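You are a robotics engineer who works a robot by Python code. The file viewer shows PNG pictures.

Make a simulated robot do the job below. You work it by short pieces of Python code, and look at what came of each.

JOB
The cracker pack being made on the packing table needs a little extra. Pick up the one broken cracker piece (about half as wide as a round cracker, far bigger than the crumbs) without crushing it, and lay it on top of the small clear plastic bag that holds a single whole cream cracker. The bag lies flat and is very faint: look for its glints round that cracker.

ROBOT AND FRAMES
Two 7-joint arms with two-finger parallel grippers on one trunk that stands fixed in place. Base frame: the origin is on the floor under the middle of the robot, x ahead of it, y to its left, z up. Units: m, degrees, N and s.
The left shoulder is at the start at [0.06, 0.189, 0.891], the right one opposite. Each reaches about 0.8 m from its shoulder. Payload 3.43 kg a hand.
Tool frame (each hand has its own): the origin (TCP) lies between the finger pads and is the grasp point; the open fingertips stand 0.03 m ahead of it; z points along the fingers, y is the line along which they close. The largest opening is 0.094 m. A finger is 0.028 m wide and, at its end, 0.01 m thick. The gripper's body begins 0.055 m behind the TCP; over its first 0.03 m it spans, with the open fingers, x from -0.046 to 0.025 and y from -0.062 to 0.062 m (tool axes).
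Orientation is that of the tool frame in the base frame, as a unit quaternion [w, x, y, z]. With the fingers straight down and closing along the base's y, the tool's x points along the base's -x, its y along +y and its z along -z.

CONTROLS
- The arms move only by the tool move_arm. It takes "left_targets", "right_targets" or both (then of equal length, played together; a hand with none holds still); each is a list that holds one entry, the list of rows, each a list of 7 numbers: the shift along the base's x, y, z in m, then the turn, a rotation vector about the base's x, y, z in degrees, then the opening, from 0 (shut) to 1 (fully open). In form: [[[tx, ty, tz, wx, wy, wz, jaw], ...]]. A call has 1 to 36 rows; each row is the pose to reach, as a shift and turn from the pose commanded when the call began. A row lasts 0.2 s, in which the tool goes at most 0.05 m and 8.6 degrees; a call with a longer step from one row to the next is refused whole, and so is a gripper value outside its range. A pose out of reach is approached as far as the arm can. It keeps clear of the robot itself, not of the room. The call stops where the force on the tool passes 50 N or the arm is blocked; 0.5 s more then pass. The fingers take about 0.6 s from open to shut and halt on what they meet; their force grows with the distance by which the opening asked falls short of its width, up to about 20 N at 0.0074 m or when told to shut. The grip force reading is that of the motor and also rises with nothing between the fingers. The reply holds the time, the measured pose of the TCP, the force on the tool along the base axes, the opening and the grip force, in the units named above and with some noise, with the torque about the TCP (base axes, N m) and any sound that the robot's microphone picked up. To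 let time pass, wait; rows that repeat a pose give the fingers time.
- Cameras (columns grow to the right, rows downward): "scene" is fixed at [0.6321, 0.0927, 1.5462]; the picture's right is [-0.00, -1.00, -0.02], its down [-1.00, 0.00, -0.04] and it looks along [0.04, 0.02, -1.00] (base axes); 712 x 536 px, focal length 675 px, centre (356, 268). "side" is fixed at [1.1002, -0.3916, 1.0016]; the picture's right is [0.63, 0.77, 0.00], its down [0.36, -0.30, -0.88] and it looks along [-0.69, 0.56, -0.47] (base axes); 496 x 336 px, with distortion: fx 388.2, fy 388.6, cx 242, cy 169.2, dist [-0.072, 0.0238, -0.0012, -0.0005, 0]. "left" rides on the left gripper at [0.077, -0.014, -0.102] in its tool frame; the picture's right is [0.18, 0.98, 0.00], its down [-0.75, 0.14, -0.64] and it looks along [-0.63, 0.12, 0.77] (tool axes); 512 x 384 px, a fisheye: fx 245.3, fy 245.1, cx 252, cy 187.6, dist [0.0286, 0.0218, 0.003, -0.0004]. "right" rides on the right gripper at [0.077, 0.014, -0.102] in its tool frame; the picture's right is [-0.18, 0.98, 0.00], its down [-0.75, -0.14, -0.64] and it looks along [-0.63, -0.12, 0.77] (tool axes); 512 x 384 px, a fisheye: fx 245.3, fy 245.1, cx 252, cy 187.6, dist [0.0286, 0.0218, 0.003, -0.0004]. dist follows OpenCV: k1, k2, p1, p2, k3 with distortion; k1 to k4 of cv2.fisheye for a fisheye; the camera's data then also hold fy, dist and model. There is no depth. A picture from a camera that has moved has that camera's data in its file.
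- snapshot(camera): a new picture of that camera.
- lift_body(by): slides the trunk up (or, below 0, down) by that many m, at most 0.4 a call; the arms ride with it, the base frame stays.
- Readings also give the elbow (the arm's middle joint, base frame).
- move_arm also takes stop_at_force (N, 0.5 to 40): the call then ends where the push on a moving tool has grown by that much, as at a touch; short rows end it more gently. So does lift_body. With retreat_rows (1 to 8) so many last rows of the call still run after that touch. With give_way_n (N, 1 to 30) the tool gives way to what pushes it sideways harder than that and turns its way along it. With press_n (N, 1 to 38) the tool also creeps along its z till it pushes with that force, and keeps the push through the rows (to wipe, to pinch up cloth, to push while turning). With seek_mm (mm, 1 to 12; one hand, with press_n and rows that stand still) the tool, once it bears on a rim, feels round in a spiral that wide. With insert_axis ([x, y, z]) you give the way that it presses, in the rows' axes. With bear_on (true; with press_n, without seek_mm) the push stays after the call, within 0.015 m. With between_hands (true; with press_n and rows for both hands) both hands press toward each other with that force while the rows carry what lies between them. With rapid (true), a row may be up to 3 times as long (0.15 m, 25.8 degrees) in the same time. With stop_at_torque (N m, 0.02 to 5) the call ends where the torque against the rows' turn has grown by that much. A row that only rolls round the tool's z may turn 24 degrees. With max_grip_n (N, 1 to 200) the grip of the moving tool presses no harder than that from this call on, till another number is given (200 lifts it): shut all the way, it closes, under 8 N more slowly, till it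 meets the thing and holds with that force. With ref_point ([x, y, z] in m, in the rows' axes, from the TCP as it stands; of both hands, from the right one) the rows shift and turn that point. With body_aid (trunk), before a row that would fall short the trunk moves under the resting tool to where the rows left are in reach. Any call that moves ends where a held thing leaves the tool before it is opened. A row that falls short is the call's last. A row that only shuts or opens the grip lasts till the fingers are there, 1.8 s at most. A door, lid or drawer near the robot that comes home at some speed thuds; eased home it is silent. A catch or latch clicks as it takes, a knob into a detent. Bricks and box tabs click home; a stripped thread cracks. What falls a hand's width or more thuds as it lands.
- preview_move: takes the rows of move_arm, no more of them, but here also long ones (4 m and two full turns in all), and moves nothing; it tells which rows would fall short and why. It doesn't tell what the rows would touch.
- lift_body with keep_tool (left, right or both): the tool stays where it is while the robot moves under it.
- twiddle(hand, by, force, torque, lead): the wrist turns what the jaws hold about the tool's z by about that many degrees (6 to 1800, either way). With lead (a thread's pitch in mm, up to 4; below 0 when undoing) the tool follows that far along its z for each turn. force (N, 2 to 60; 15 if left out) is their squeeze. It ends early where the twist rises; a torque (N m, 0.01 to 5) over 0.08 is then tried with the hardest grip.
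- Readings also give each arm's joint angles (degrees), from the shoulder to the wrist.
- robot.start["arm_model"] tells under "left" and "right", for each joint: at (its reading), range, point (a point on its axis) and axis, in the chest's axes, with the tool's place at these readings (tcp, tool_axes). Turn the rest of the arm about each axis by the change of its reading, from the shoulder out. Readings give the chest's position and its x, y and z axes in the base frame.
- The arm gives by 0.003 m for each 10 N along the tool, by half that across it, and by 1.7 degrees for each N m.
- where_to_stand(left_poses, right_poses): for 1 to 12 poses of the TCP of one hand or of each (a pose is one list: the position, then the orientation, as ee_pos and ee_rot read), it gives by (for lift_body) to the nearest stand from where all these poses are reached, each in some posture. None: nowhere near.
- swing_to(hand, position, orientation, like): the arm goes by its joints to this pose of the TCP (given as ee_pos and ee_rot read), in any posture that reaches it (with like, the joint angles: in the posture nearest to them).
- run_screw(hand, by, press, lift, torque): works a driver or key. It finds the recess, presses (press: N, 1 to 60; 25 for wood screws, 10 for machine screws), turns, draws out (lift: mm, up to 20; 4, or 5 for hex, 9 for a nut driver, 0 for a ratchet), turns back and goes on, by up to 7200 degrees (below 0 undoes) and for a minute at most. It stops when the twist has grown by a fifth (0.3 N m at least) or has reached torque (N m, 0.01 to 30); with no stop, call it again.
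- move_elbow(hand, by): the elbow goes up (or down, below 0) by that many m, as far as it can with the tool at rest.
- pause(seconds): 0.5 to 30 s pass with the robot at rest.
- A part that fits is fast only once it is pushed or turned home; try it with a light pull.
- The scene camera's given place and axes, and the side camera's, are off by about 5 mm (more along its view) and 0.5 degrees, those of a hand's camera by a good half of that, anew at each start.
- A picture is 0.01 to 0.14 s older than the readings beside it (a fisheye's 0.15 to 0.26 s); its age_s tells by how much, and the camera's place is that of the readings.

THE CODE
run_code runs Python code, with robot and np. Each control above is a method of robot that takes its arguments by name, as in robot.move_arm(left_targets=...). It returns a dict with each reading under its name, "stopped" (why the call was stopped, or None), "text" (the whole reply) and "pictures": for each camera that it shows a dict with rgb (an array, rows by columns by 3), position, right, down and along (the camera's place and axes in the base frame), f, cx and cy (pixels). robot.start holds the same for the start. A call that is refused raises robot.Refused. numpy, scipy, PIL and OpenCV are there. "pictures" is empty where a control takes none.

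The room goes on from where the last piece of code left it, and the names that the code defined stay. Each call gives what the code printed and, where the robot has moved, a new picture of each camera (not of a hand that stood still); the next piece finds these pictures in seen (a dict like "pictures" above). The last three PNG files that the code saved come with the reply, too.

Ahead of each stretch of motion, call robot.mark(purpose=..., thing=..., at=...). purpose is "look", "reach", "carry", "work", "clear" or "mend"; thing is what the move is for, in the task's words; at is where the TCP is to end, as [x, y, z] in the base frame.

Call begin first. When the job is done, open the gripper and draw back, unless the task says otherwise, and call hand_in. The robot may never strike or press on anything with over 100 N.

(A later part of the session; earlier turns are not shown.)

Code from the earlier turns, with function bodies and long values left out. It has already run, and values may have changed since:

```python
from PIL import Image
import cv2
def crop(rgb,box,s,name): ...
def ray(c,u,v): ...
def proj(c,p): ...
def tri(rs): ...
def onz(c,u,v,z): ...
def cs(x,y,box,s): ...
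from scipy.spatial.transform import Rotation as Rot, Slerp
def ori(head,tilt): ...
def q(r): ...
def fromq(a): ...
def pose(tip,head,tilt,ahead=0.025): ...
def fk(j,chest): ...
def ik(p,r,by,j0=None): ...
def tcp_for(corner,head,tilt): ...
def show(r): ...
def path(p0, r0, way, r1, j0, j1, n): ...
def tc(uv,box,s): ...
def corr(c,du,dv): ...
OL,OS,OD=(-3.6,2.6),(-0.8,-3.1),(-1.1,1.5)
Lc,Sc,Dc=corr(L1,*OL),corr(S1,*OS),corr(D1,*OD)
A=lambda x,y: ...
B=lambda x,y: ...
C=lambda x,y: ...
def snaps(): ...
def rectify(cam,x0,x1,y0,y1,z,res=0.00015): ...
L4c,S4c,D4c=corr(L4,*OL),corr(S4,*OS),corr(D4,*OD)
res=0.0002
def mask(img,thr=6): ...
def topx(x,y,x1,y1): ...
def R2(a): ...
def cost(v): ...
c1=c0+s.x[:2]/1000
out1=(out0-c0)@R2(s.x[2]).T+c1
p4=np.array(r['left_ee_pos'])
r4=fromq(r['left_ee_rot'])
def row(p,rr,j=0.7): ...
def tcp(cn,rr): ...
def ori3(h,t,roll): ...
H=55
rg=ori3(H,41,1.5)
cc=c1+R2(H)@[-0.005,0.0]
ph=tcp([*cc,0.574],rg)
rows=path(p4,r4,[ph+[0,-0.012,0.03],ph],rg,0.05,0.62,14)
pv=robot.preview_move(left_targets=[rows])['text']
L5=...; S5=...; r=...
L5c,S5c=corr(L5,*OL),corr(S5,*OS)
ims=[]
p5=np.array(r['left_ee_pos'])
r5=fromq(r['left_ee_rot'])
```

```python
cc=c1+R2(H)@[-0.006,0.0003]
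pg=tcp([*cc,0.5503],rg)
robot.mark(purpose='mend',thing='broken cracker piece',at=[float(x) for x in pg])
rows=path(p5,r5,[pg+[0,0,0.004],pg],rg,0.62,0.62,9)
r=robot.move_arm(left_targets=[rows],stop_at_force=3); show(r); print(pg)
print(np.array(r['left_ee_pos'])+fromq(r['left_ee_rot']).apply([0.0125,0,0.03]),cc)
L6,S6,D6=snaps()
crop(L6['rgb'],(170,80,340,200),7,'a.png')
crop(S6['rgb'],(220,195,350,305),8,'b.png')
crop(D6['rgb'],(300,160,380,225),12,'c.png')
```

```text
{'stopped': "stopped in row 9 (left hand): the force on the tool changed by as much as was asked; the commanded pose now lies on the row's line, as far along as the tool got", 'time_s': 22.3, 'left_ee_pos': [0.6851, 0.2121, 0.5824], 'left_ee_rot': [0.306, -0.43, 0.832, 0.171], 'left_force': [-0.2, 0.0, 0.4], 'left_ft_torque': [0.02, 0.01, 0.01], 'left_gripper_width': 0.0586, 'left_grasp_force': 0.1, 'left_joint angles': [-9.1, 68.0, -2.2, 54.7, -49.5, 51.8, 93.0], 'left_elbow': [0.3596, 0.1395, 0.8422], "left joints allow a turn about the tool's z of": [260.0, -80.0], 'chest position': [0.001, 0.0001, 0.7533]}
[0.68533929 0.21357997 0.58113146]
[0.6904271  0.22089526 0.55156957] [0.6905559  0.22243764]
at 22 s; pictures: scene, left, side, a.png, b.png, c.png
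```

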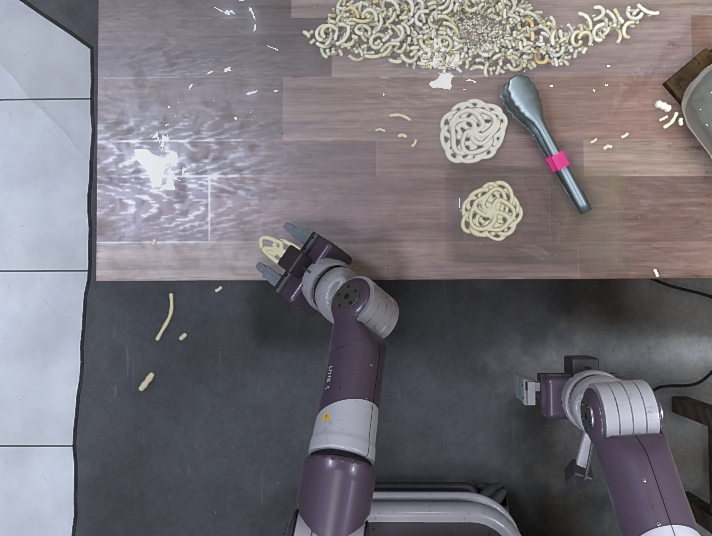

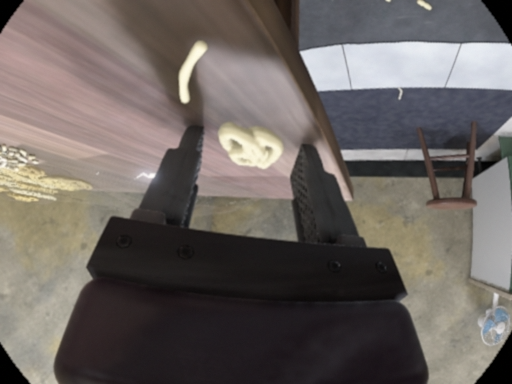

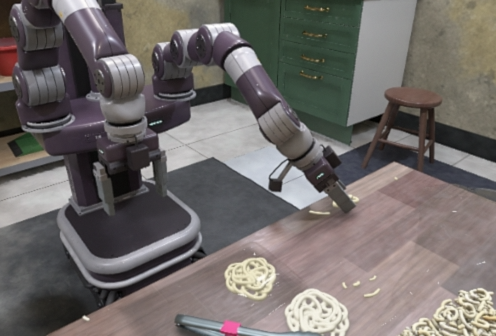

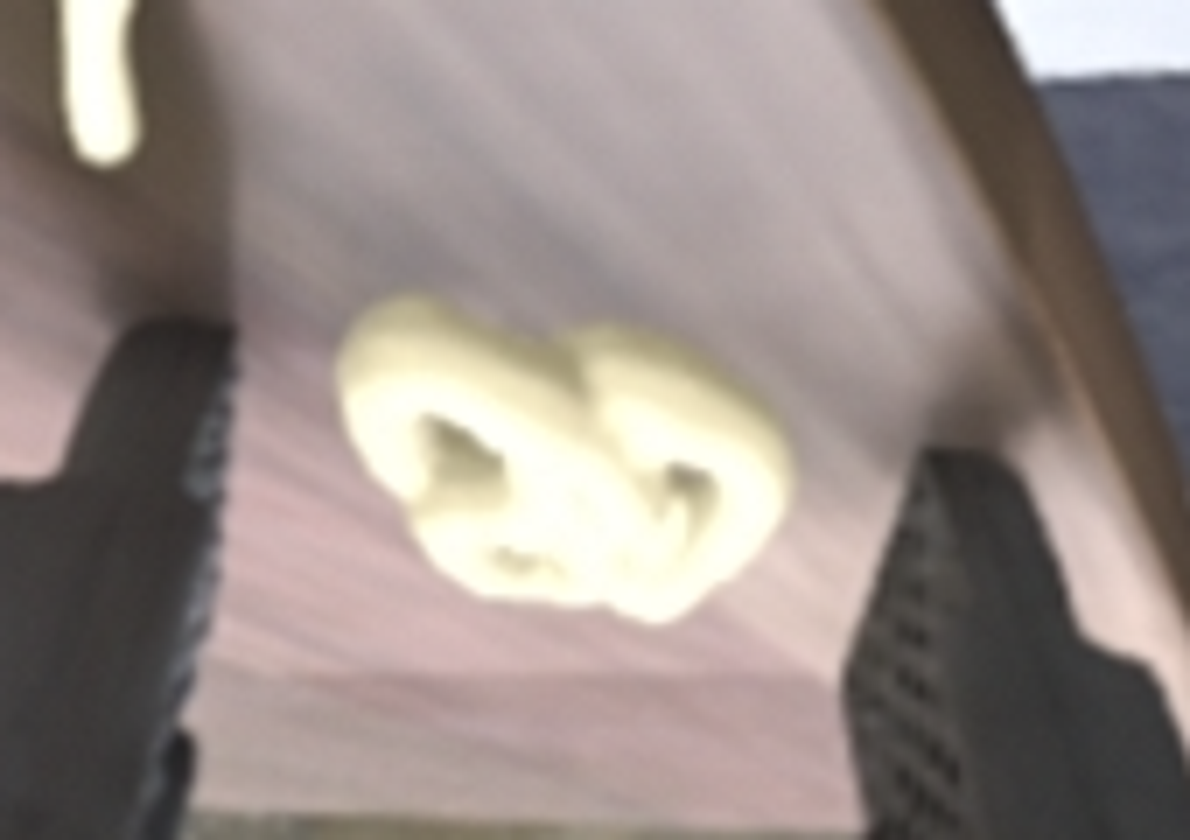

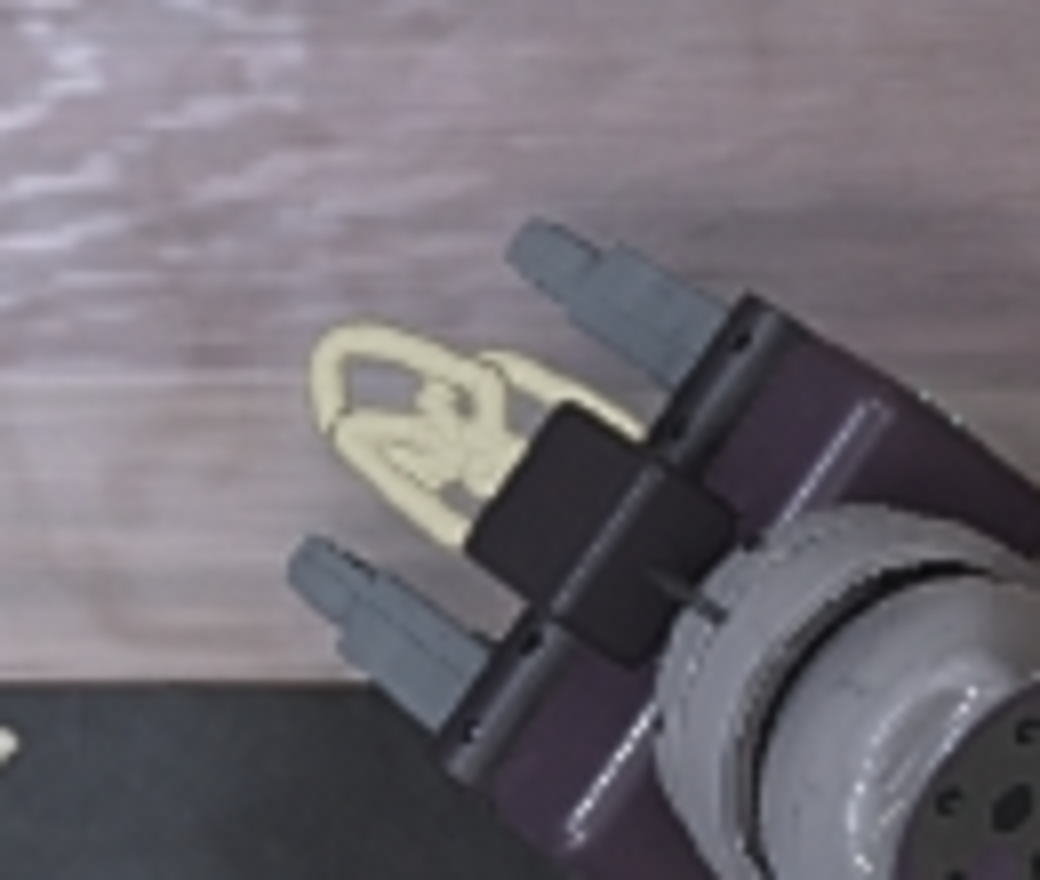

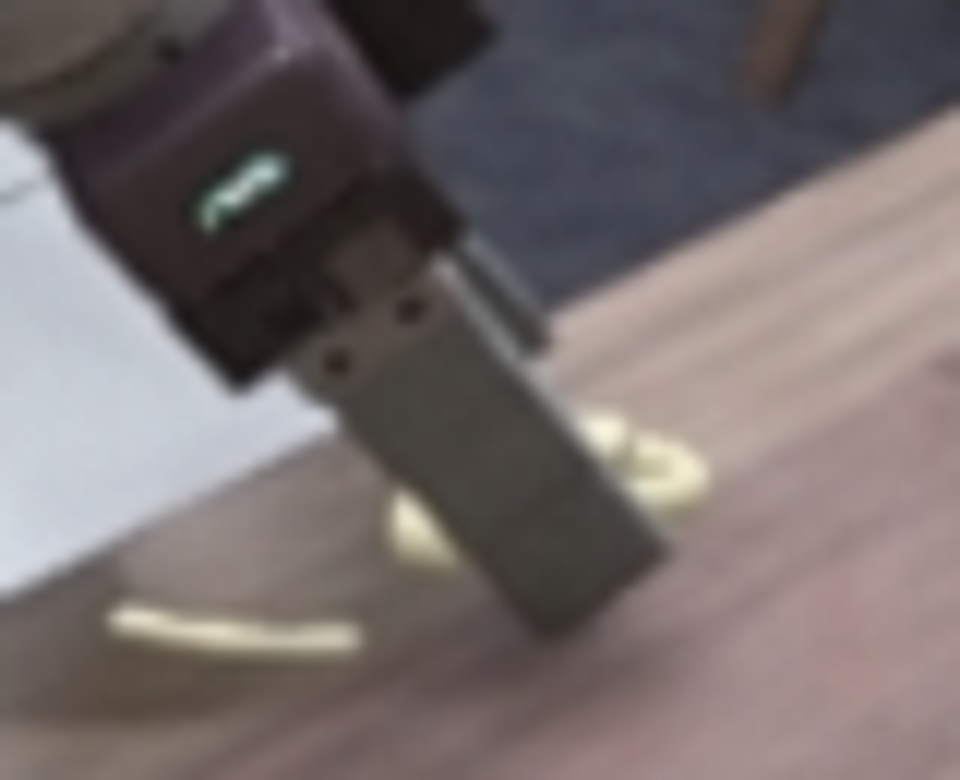

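```python
robot.mark(purpose='mend',thing='broken cracker piece',at=r['left_ee_pos'])
r=robot.move_arm(left_targets=[[[0,0,0,0,0,0,0]]],max_grip_n=6); show(r)
import time
ims=[]
for k in range(3):
    s_=robot.snapshot(camera='left'); print({a:s_.get(a) for a in('time_s','left_gripper_width','left_grasp_force')})
    ims.append(cv2.resize(np.asarray(s_['pictures']['left']['rgb'])[95:195,205:305],None,fx=5,fy=5,interpolation=cv2.INTER_CUBIC))
    if k<2: time.sleep(0.4)
Image.fromarray(np.hstack(ims)).save('a.png')
L7,S7,D7=snaps()
crop(S7['rgb'],(220,195,350,305),8,'b.png')
crop(D7['rgb'],(300,160,380,225),12,'c.png')
```

```text
{'stopped': None, 'time_s': 23.8, 'left_ee_pos': [0.6847, 0.2124, 0.5831], 'left_ee_rot': [0.304, -0.43, 0.833, 0.171], 'left_force': [-0.2, 0.0, -0.5], 'left_mean force': [-0.07, -0.1, 0.43], 'left_ft_torque': [-0.03, 0.0, -0.02], 'left_gripper_width': 0.0407, 'left_grasp_force': 5.1, 'left_joint angles': [-9.1, 68.5, -2.4, 54.1, -49.0, 52.1, 92.3], 'left_elbow': [0.3618, 0.139, 0.841], "left joints allow a turn about the tool's z of": [260.0, -80.0], 'chest position': [0.001, 0.0, 0.7533]}
{'time_s': None, 'left_gripper_width': None, 'left_grasp_force': None}
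{'time_s': None, 'left_gripper_width': None, 'left_grasp_force': None}
{'time_s': None, 'left_gripper_width': None, 'left_grasp_force': None}
at 24 s; pictures: scene, left, side, a.png, b.png, c.png
```

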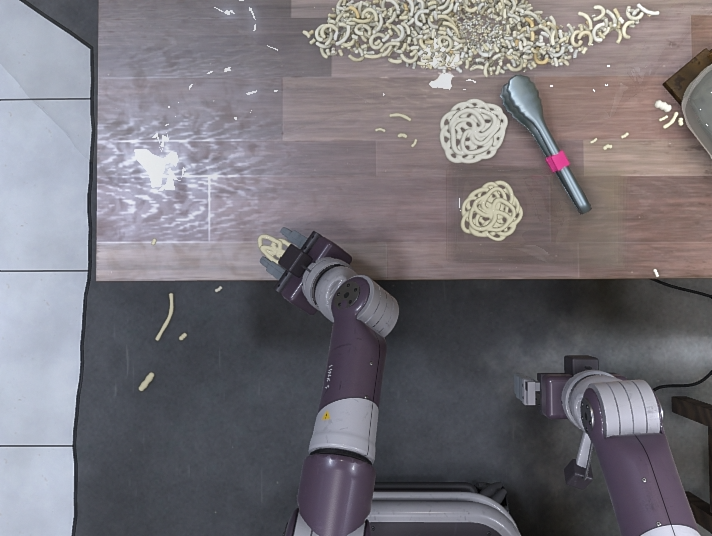

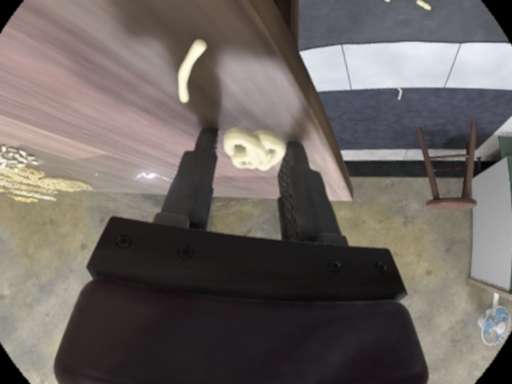

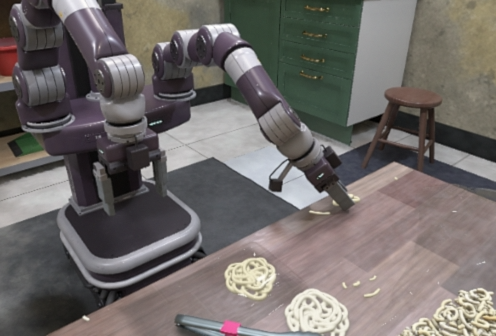

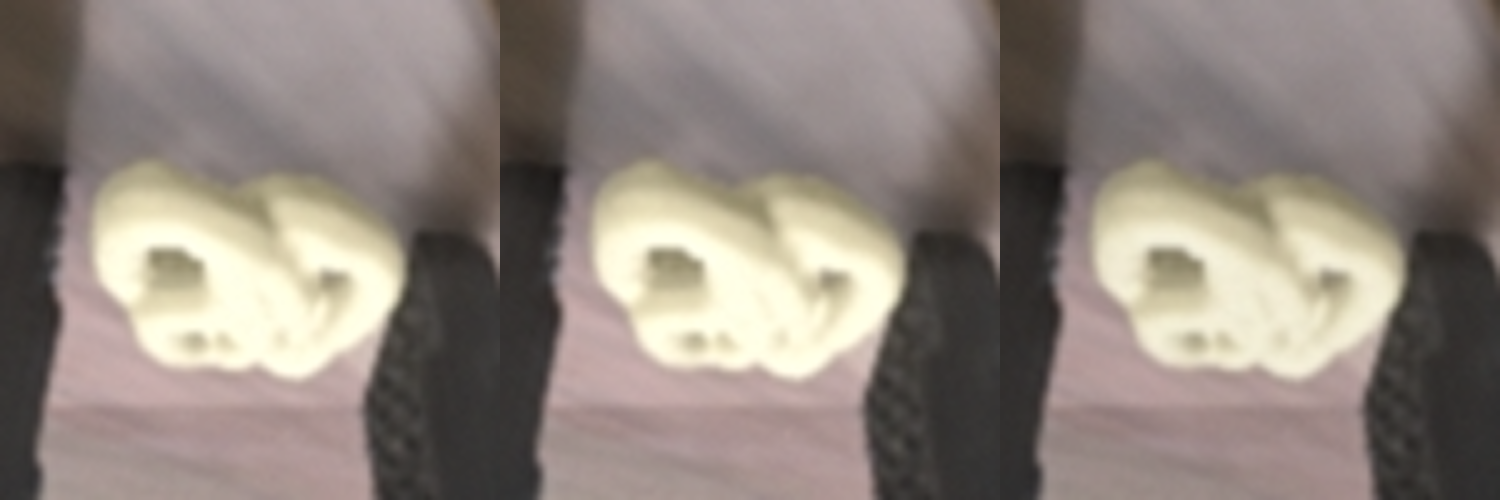

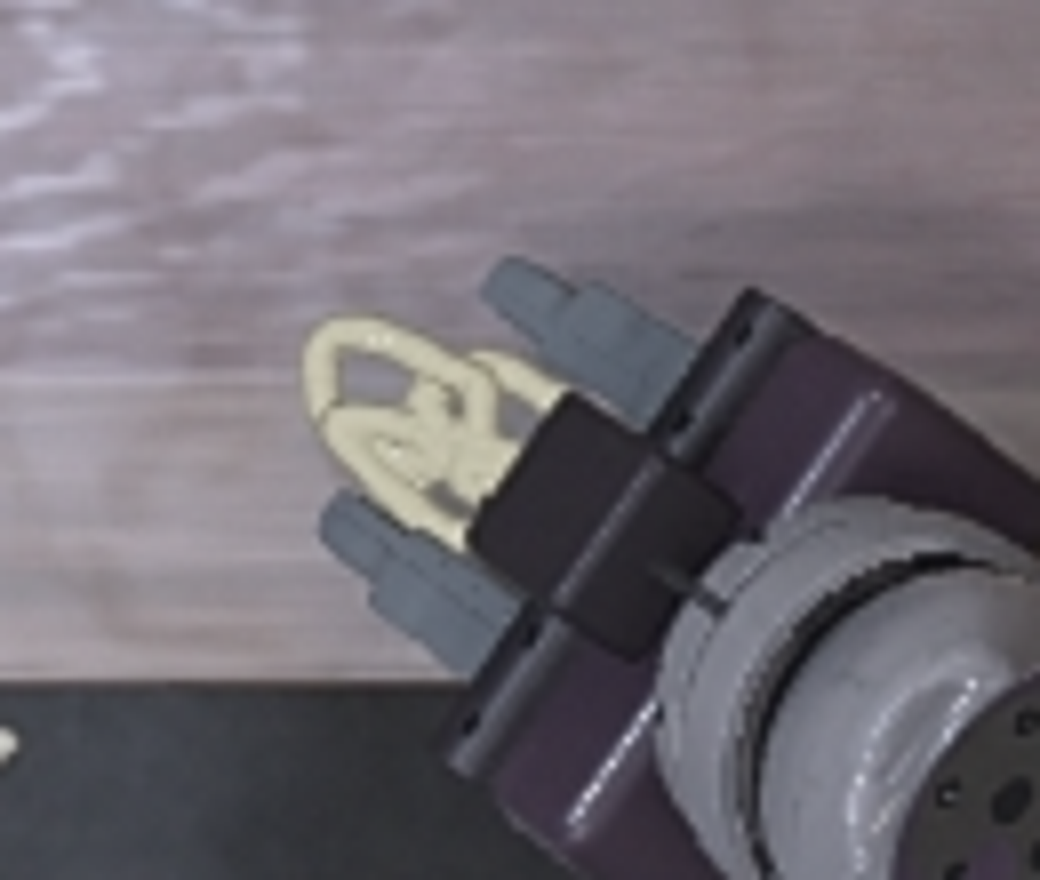

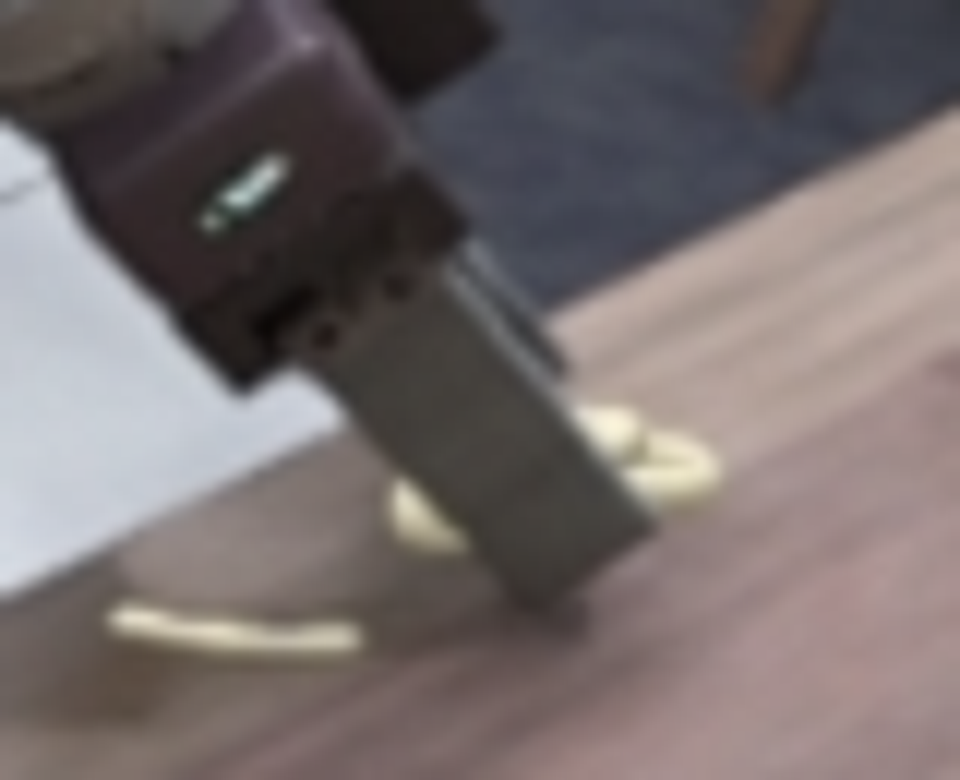

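```python
p7=np.array(r['left_ee_pos']); r7=fromq(r['left_ee_rot'])
pl=p7+[0.001,-0.001,0.015]
robot.mark(purpose='carry',thing='broken cracker piece',at=[float(x) for x in pl])
r=robot.move_arm(left_targets=[path(p7,r7,[pl],Rot.from_euler('z',-1.5,degrees=True)*r7,0,0,5)]); show(r)
L8,S8,D8=snaps()
def strip(*Ls,name='a.png'):
    Image.fromarray(np.hstack([cv2.resize(np.asarray(x['rgb'])[95:195,205:305],None,fx=6,fy=6,interpolation=cv2.INTER_CUBIC) for x in Ls])).save(name)
strip(L7,L8)
crop(S8['rgb'],(220,195,350,305),8,'b.png')
crop(D8['rgb'],(300,160,380,225),12,'c.png')
```

```text
{'stopped': None, 'time_s': 25.2, 'left_ee_pos': [0.6857, 0.2135, 0.5977], 'left_ee_rot': [0.306, -0.419, 0.838, 0.167], 'left_force': [-0.3, -0.7, 0.1], 'left_ft_torque': [-0.02, 0.0, 0.01], 'left_gripper_width': 0.0405, 'left_grasp_force': 4.6, 'left_joint angles': [-9.0, 66.6, -2.6, 55.1, -48.4, 52.0, 90.3], 'left_elbow': [0.3598, 0.1411, 0.852], "left joints allow a turn about the tool's z of": [260.0, -80.0], 'chest position': [0.0009, 0.0001, 0.7533]}
at 25 s; pictures: scene, left, side, a.png, b.png, c.png
```

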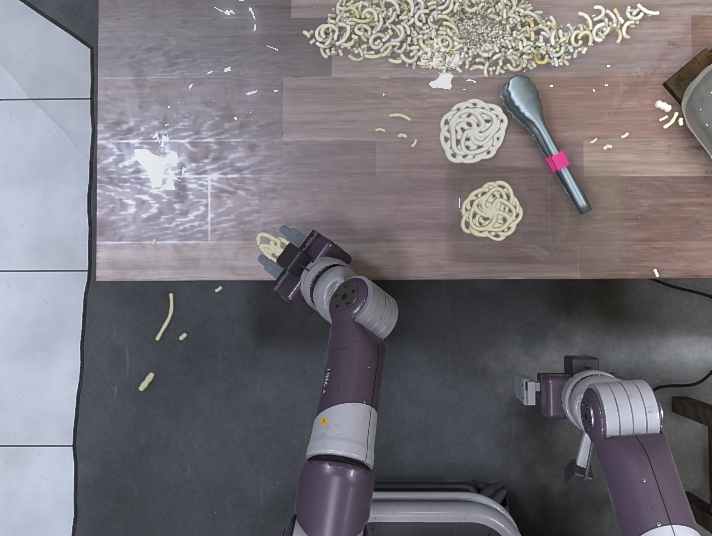

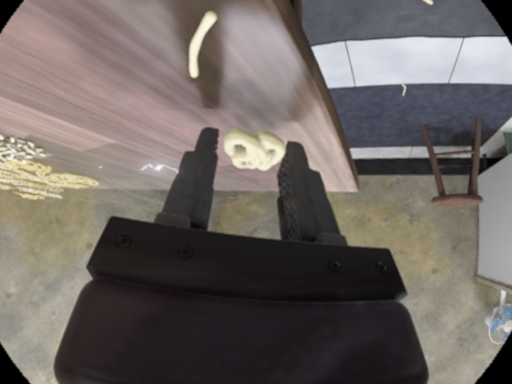

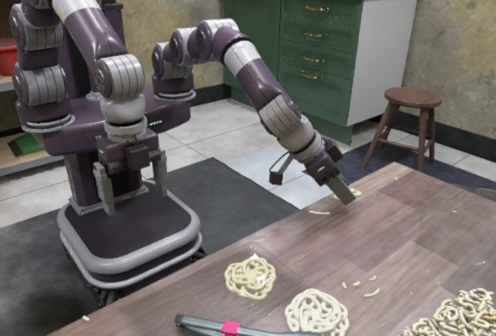

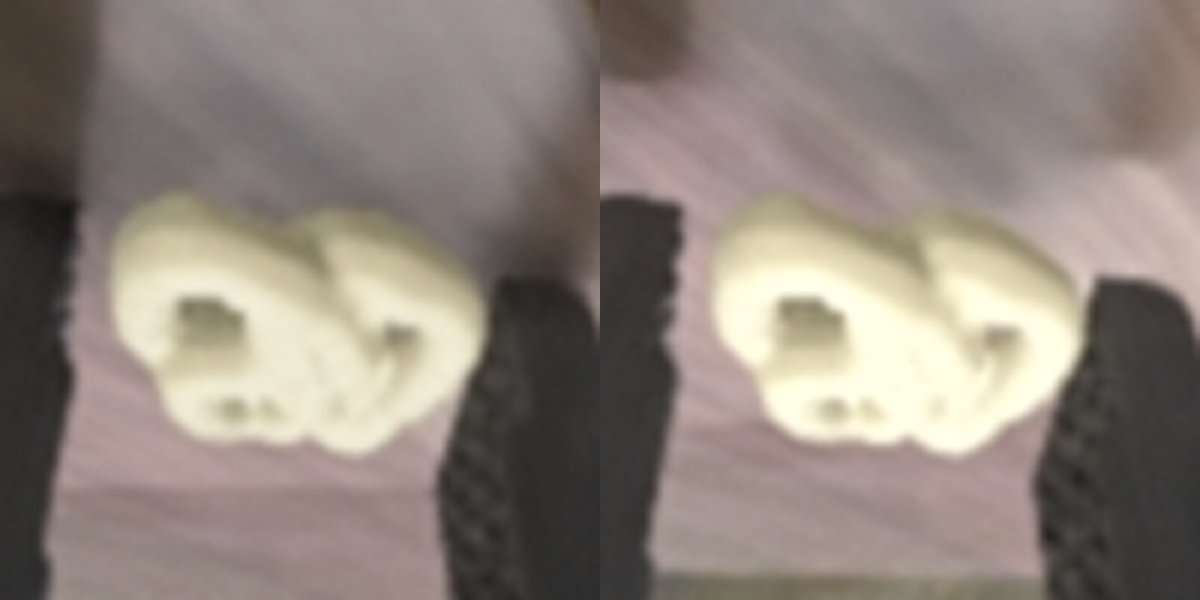

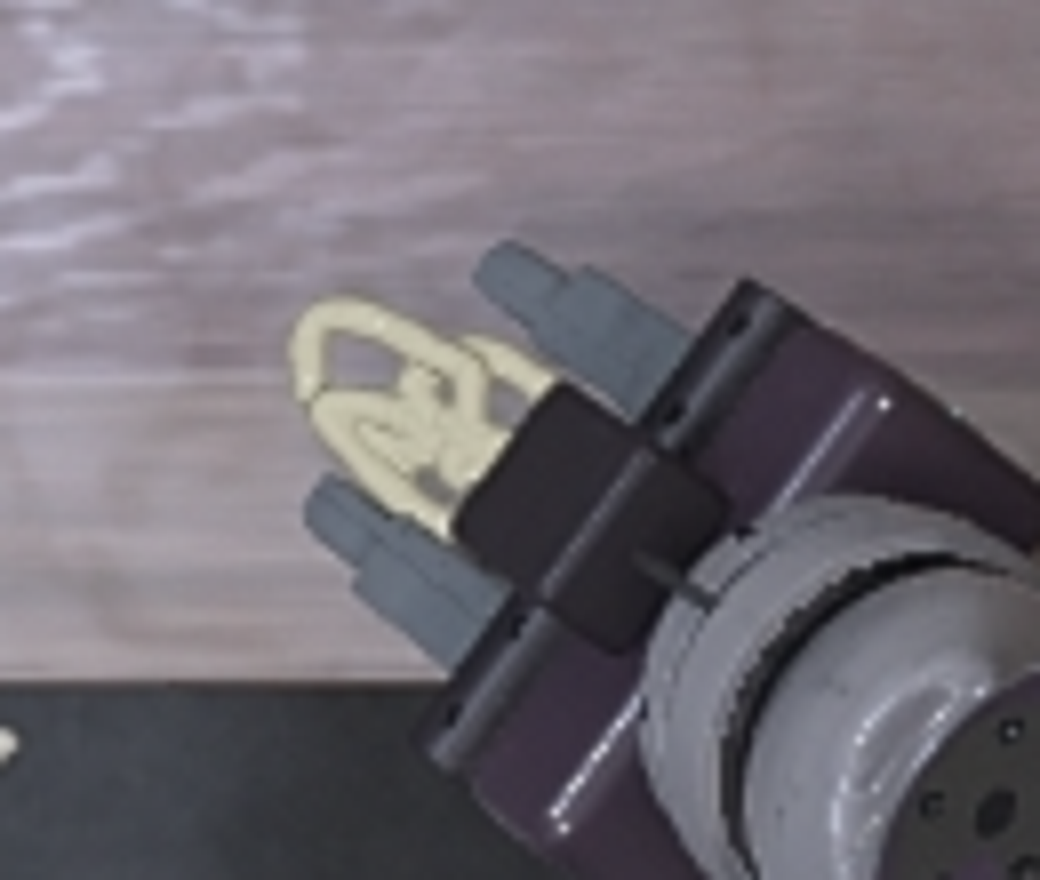

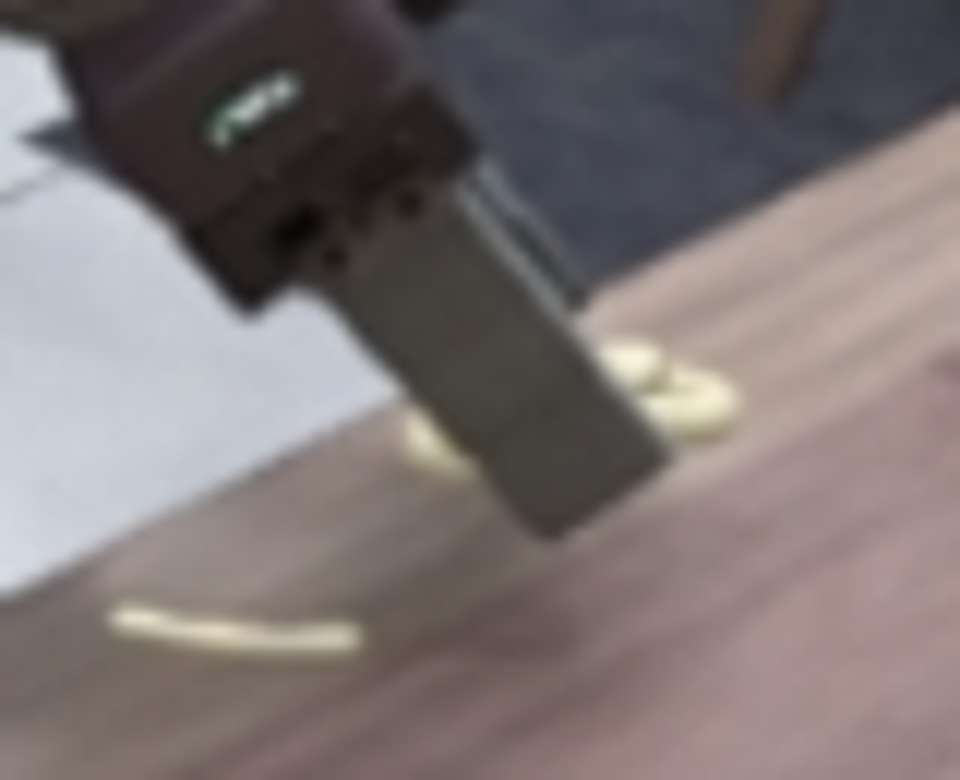

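```python
p8=np.array(r['left_ee_pos']); r8=fromq(r['left_ee_rot'])
rb=ori3(-20,44,1.5)
ph=tcp([0.743,-0.0833,0.596],rb)
rows=path(p8,r8,[p8+[0.015,-0.04,0.018],ph+[-0.008,0.10,0.004],ph],rb,0,0,20)
last=list(rows[-1]); last[2]-=0.03
pv=robot.preview_move(left_targets=[rows+[last]])['text']; print(pv,np.linalg.norm(np.diff(np.array(rows)[:,:3],axis=0),axis=1).max())
if 'every row is in reach' in pv:
    robot.mark(purpose='carry',thing='broken cracker piece',at=[float(x) for x in ph])
    r=robot.move_arm(left_targets=[rows]); show(r); print(ph)
    L9,S9,D9=snaps()
    crop(L9['rgb'],(110,20,410,220),4,'a.png')
    crop(S9['rgb'],(425,150,565,275),8,'b.png')
    crop(D9['rgb'],(190,200,320,315),8,'c.png')
```

```text
every row is in reach 0.025868106634567
{'stopped': None, 'time_s': 29.5, 'left_ee_pos': [0.7314, -0.081, 0.6254], 'left_ee_rot': [0.371, 0.167, 0.912, -0.055], 'left_force': [-0.8, 0.0, -0.8], 'left_ft_torque': [-0.02, -0.01, 0.01], 'left_gripper_width': 0.0405, 'left_grasp_force': 4.2, 'left_joint angles': [-22.7, 75.7, -9.7, 42.1, -6.1, 27.7, 6.2], 'left_elbow': [0.3484, 0.0664, 0.8228], "left joints allow a turn about the tool's z of": [170.0, -160.0], 'chest position': [0.0009, -0.0001, 0.7533]}
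[ 0.73159557 -0.07999217  0.62625305]
at 30 s; pictures: scene, left, side, a.png, b.png, c.png
```

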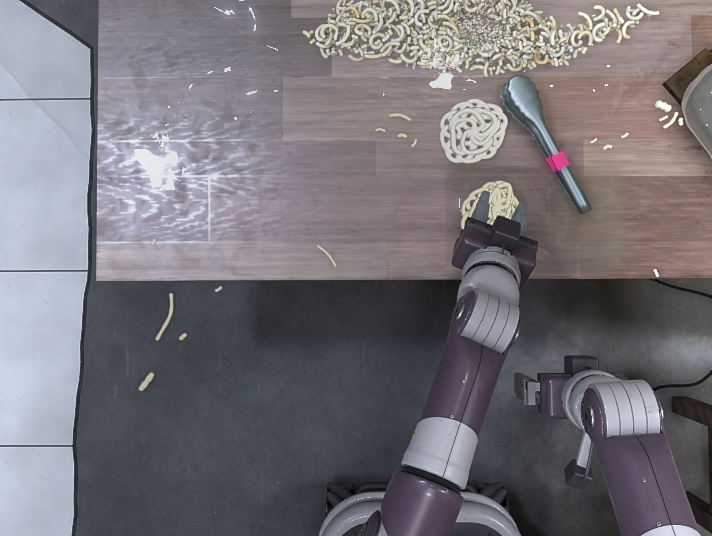

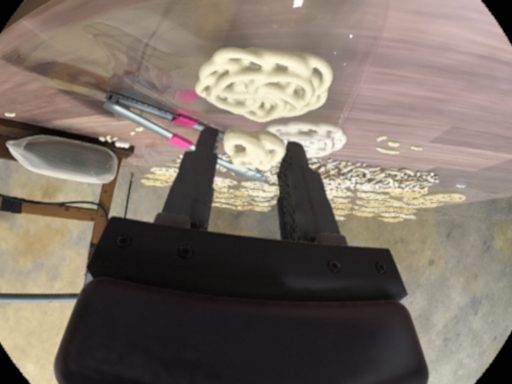

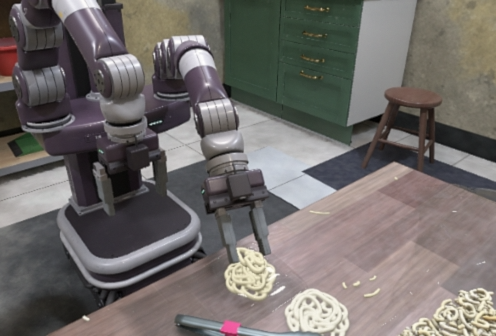

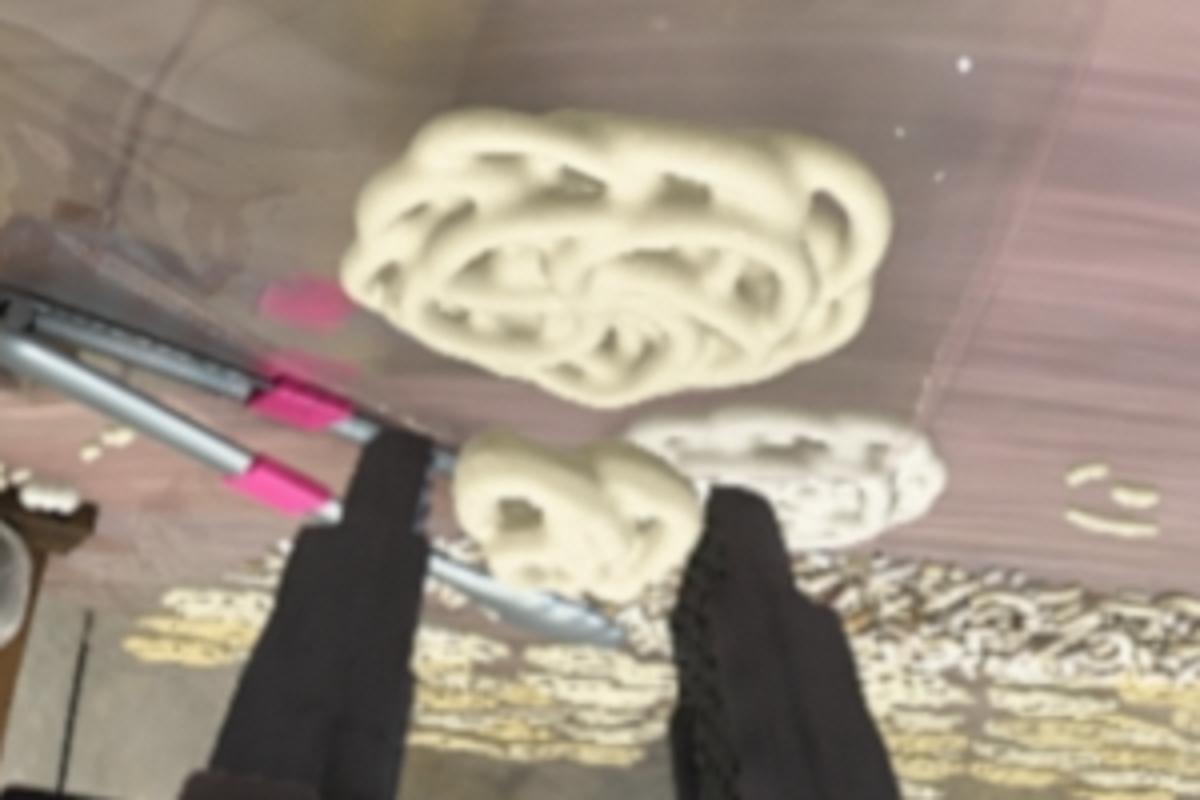

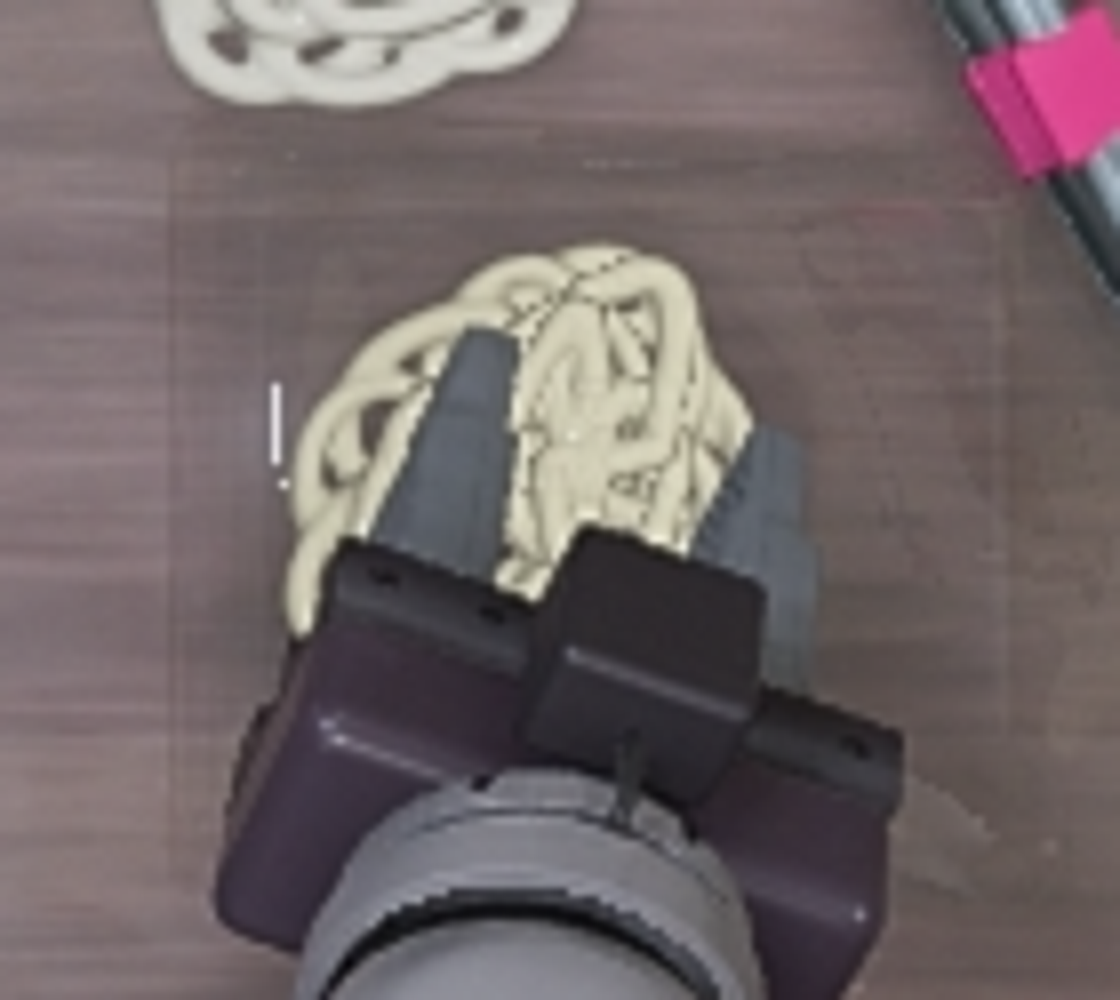

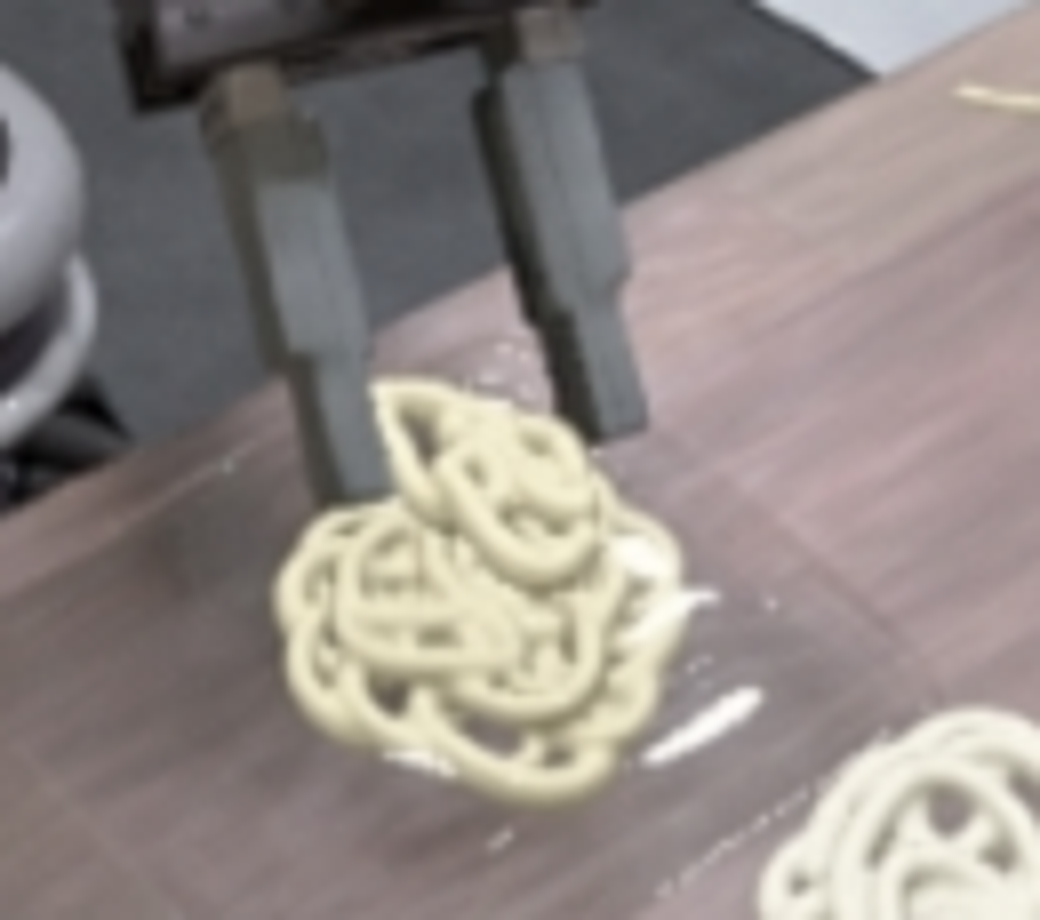

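```python
L9c=corr(L9,*OL)
E=lambda x,y:ray(L9c,*cs(x,y,(110,20),4)); F=lambda x,y:ray(Sc,*cs(x,y,(425,150),8)); G=lambda x,y:ray(Dc,*cs(x,y,(190,200),8))
print('hub',tri([E(585,295),F(540,495)]),tri([F(540,495),G(465,600)]))
print('near top strand',tri([E(700,222),F(440,632)]))
print('far top strand',tri([E(610,398),F(580,312)]),tri([F(580,312),G(535,708)]))
print('left',tri([E(890,220),F(289,605)]),'right',tri([E(342,272),F(784,500)]))
print('piece front',tri([F(640,265),G(545,568)]))
print('piece rear',tri([E(485,465),G(385,392)]))
```

```text
hub (array([ 0.7478, -0.0867,  0.5659]), [0.0009, 0.0009]) (array([ 0.7465, -0.0867,  0.5677]), [0.0017, 0.0017])
near top strand (array([ 0.7228, -0.0669,  0.5685]), [0.0001, 0.0001])
far top strand (array([ 0.7808, -0.0905,  0.5703]), [0.0019, 0.0019]) (array([ 0.7789, -0.0949,  0.5682]), [0.0029, 0.0029])
left (array([ 0.7283, -0.0407,  0.5635]), [0.0002, 0.0002]) right (array([ 0.7475, -0.1315,  0.5596]), [0.0003, 0.0003])
piece front (array([ 0.7818, -0.0973,  0.6071]), [0.002, 0.002])
piece rear (array([ 0.7211, -0.0903,  0.6058]), [0.0013, 0.0013])
at 30 s; pictures: none, as the robot has not moved
```

```python
p9=np.array(r['left_ee_pos'])
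dz=[0.002,0.006,0.010,0.0135,0.016,0.018]+list(np.arange(0.0192,0.0275,0.001))
rows=[[-0.002*min(1,d/0.014),0.003*min(1,d/0.014),-float(d),0,0,0,0] for d in dz]
rows=[[float(x) for x in w] for w in rows]
robot.mark(purpose='carry',thing='broken cracker piece onto the clear plastic bag',at=[float(x) for x in p9+[-0.002,0.003,-0.023]])
r=robot.move_arm(left_targets=[rows],stop_at_force=2); show(r)
print(np.array(r['left_ee_pos'])+fromq(r['left_ee_rot']).apply([0.0125,0,0.03]))
L10,S10,D10=snaps()
crop(L10['rgb'],(150,60,370,200),6,'a.png')
crop(S10['rgb'],(425,150,565,275),8,'b.png')
crop(D10['rgb'],(190,200,320,315),8,'c.png')
```

```text
{'stopped': "stopped in row 11 (left hand): the force on the tool changed by as much as was asked; the commanded pose now lies on the row's line, as far along as the tool got", 'time_s': 32.3, 'left_ee_pos': [0.7297, -0.0778, 0.6047], 'left_ee_rot': [0.372, 0.166, 0.912, -0.054], 'left_force': [0.1, -0.2, 0.8], 'left_ft_torque': [-0.03, -0.03, -0.03], 'left_gripper_width': 0.0405, 'left_grasp_force': 4.4, 'left_joint angles': [-22.5, 75.4, -7.9, 44.6, -6.7, 23.9, 6.8], 'left_elbow': [0.3509, 0.0695, 0.8203], "left joints allow a turn about the tool's z of": [180.0, -160.0], 'chest position': [0.0009, -0.0001, 0.7533]}
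[ 0.74115213 -0.08117537  0.57447244]
at 32 s; pictures: scene, left, side, a.png, b.png, c.png
```

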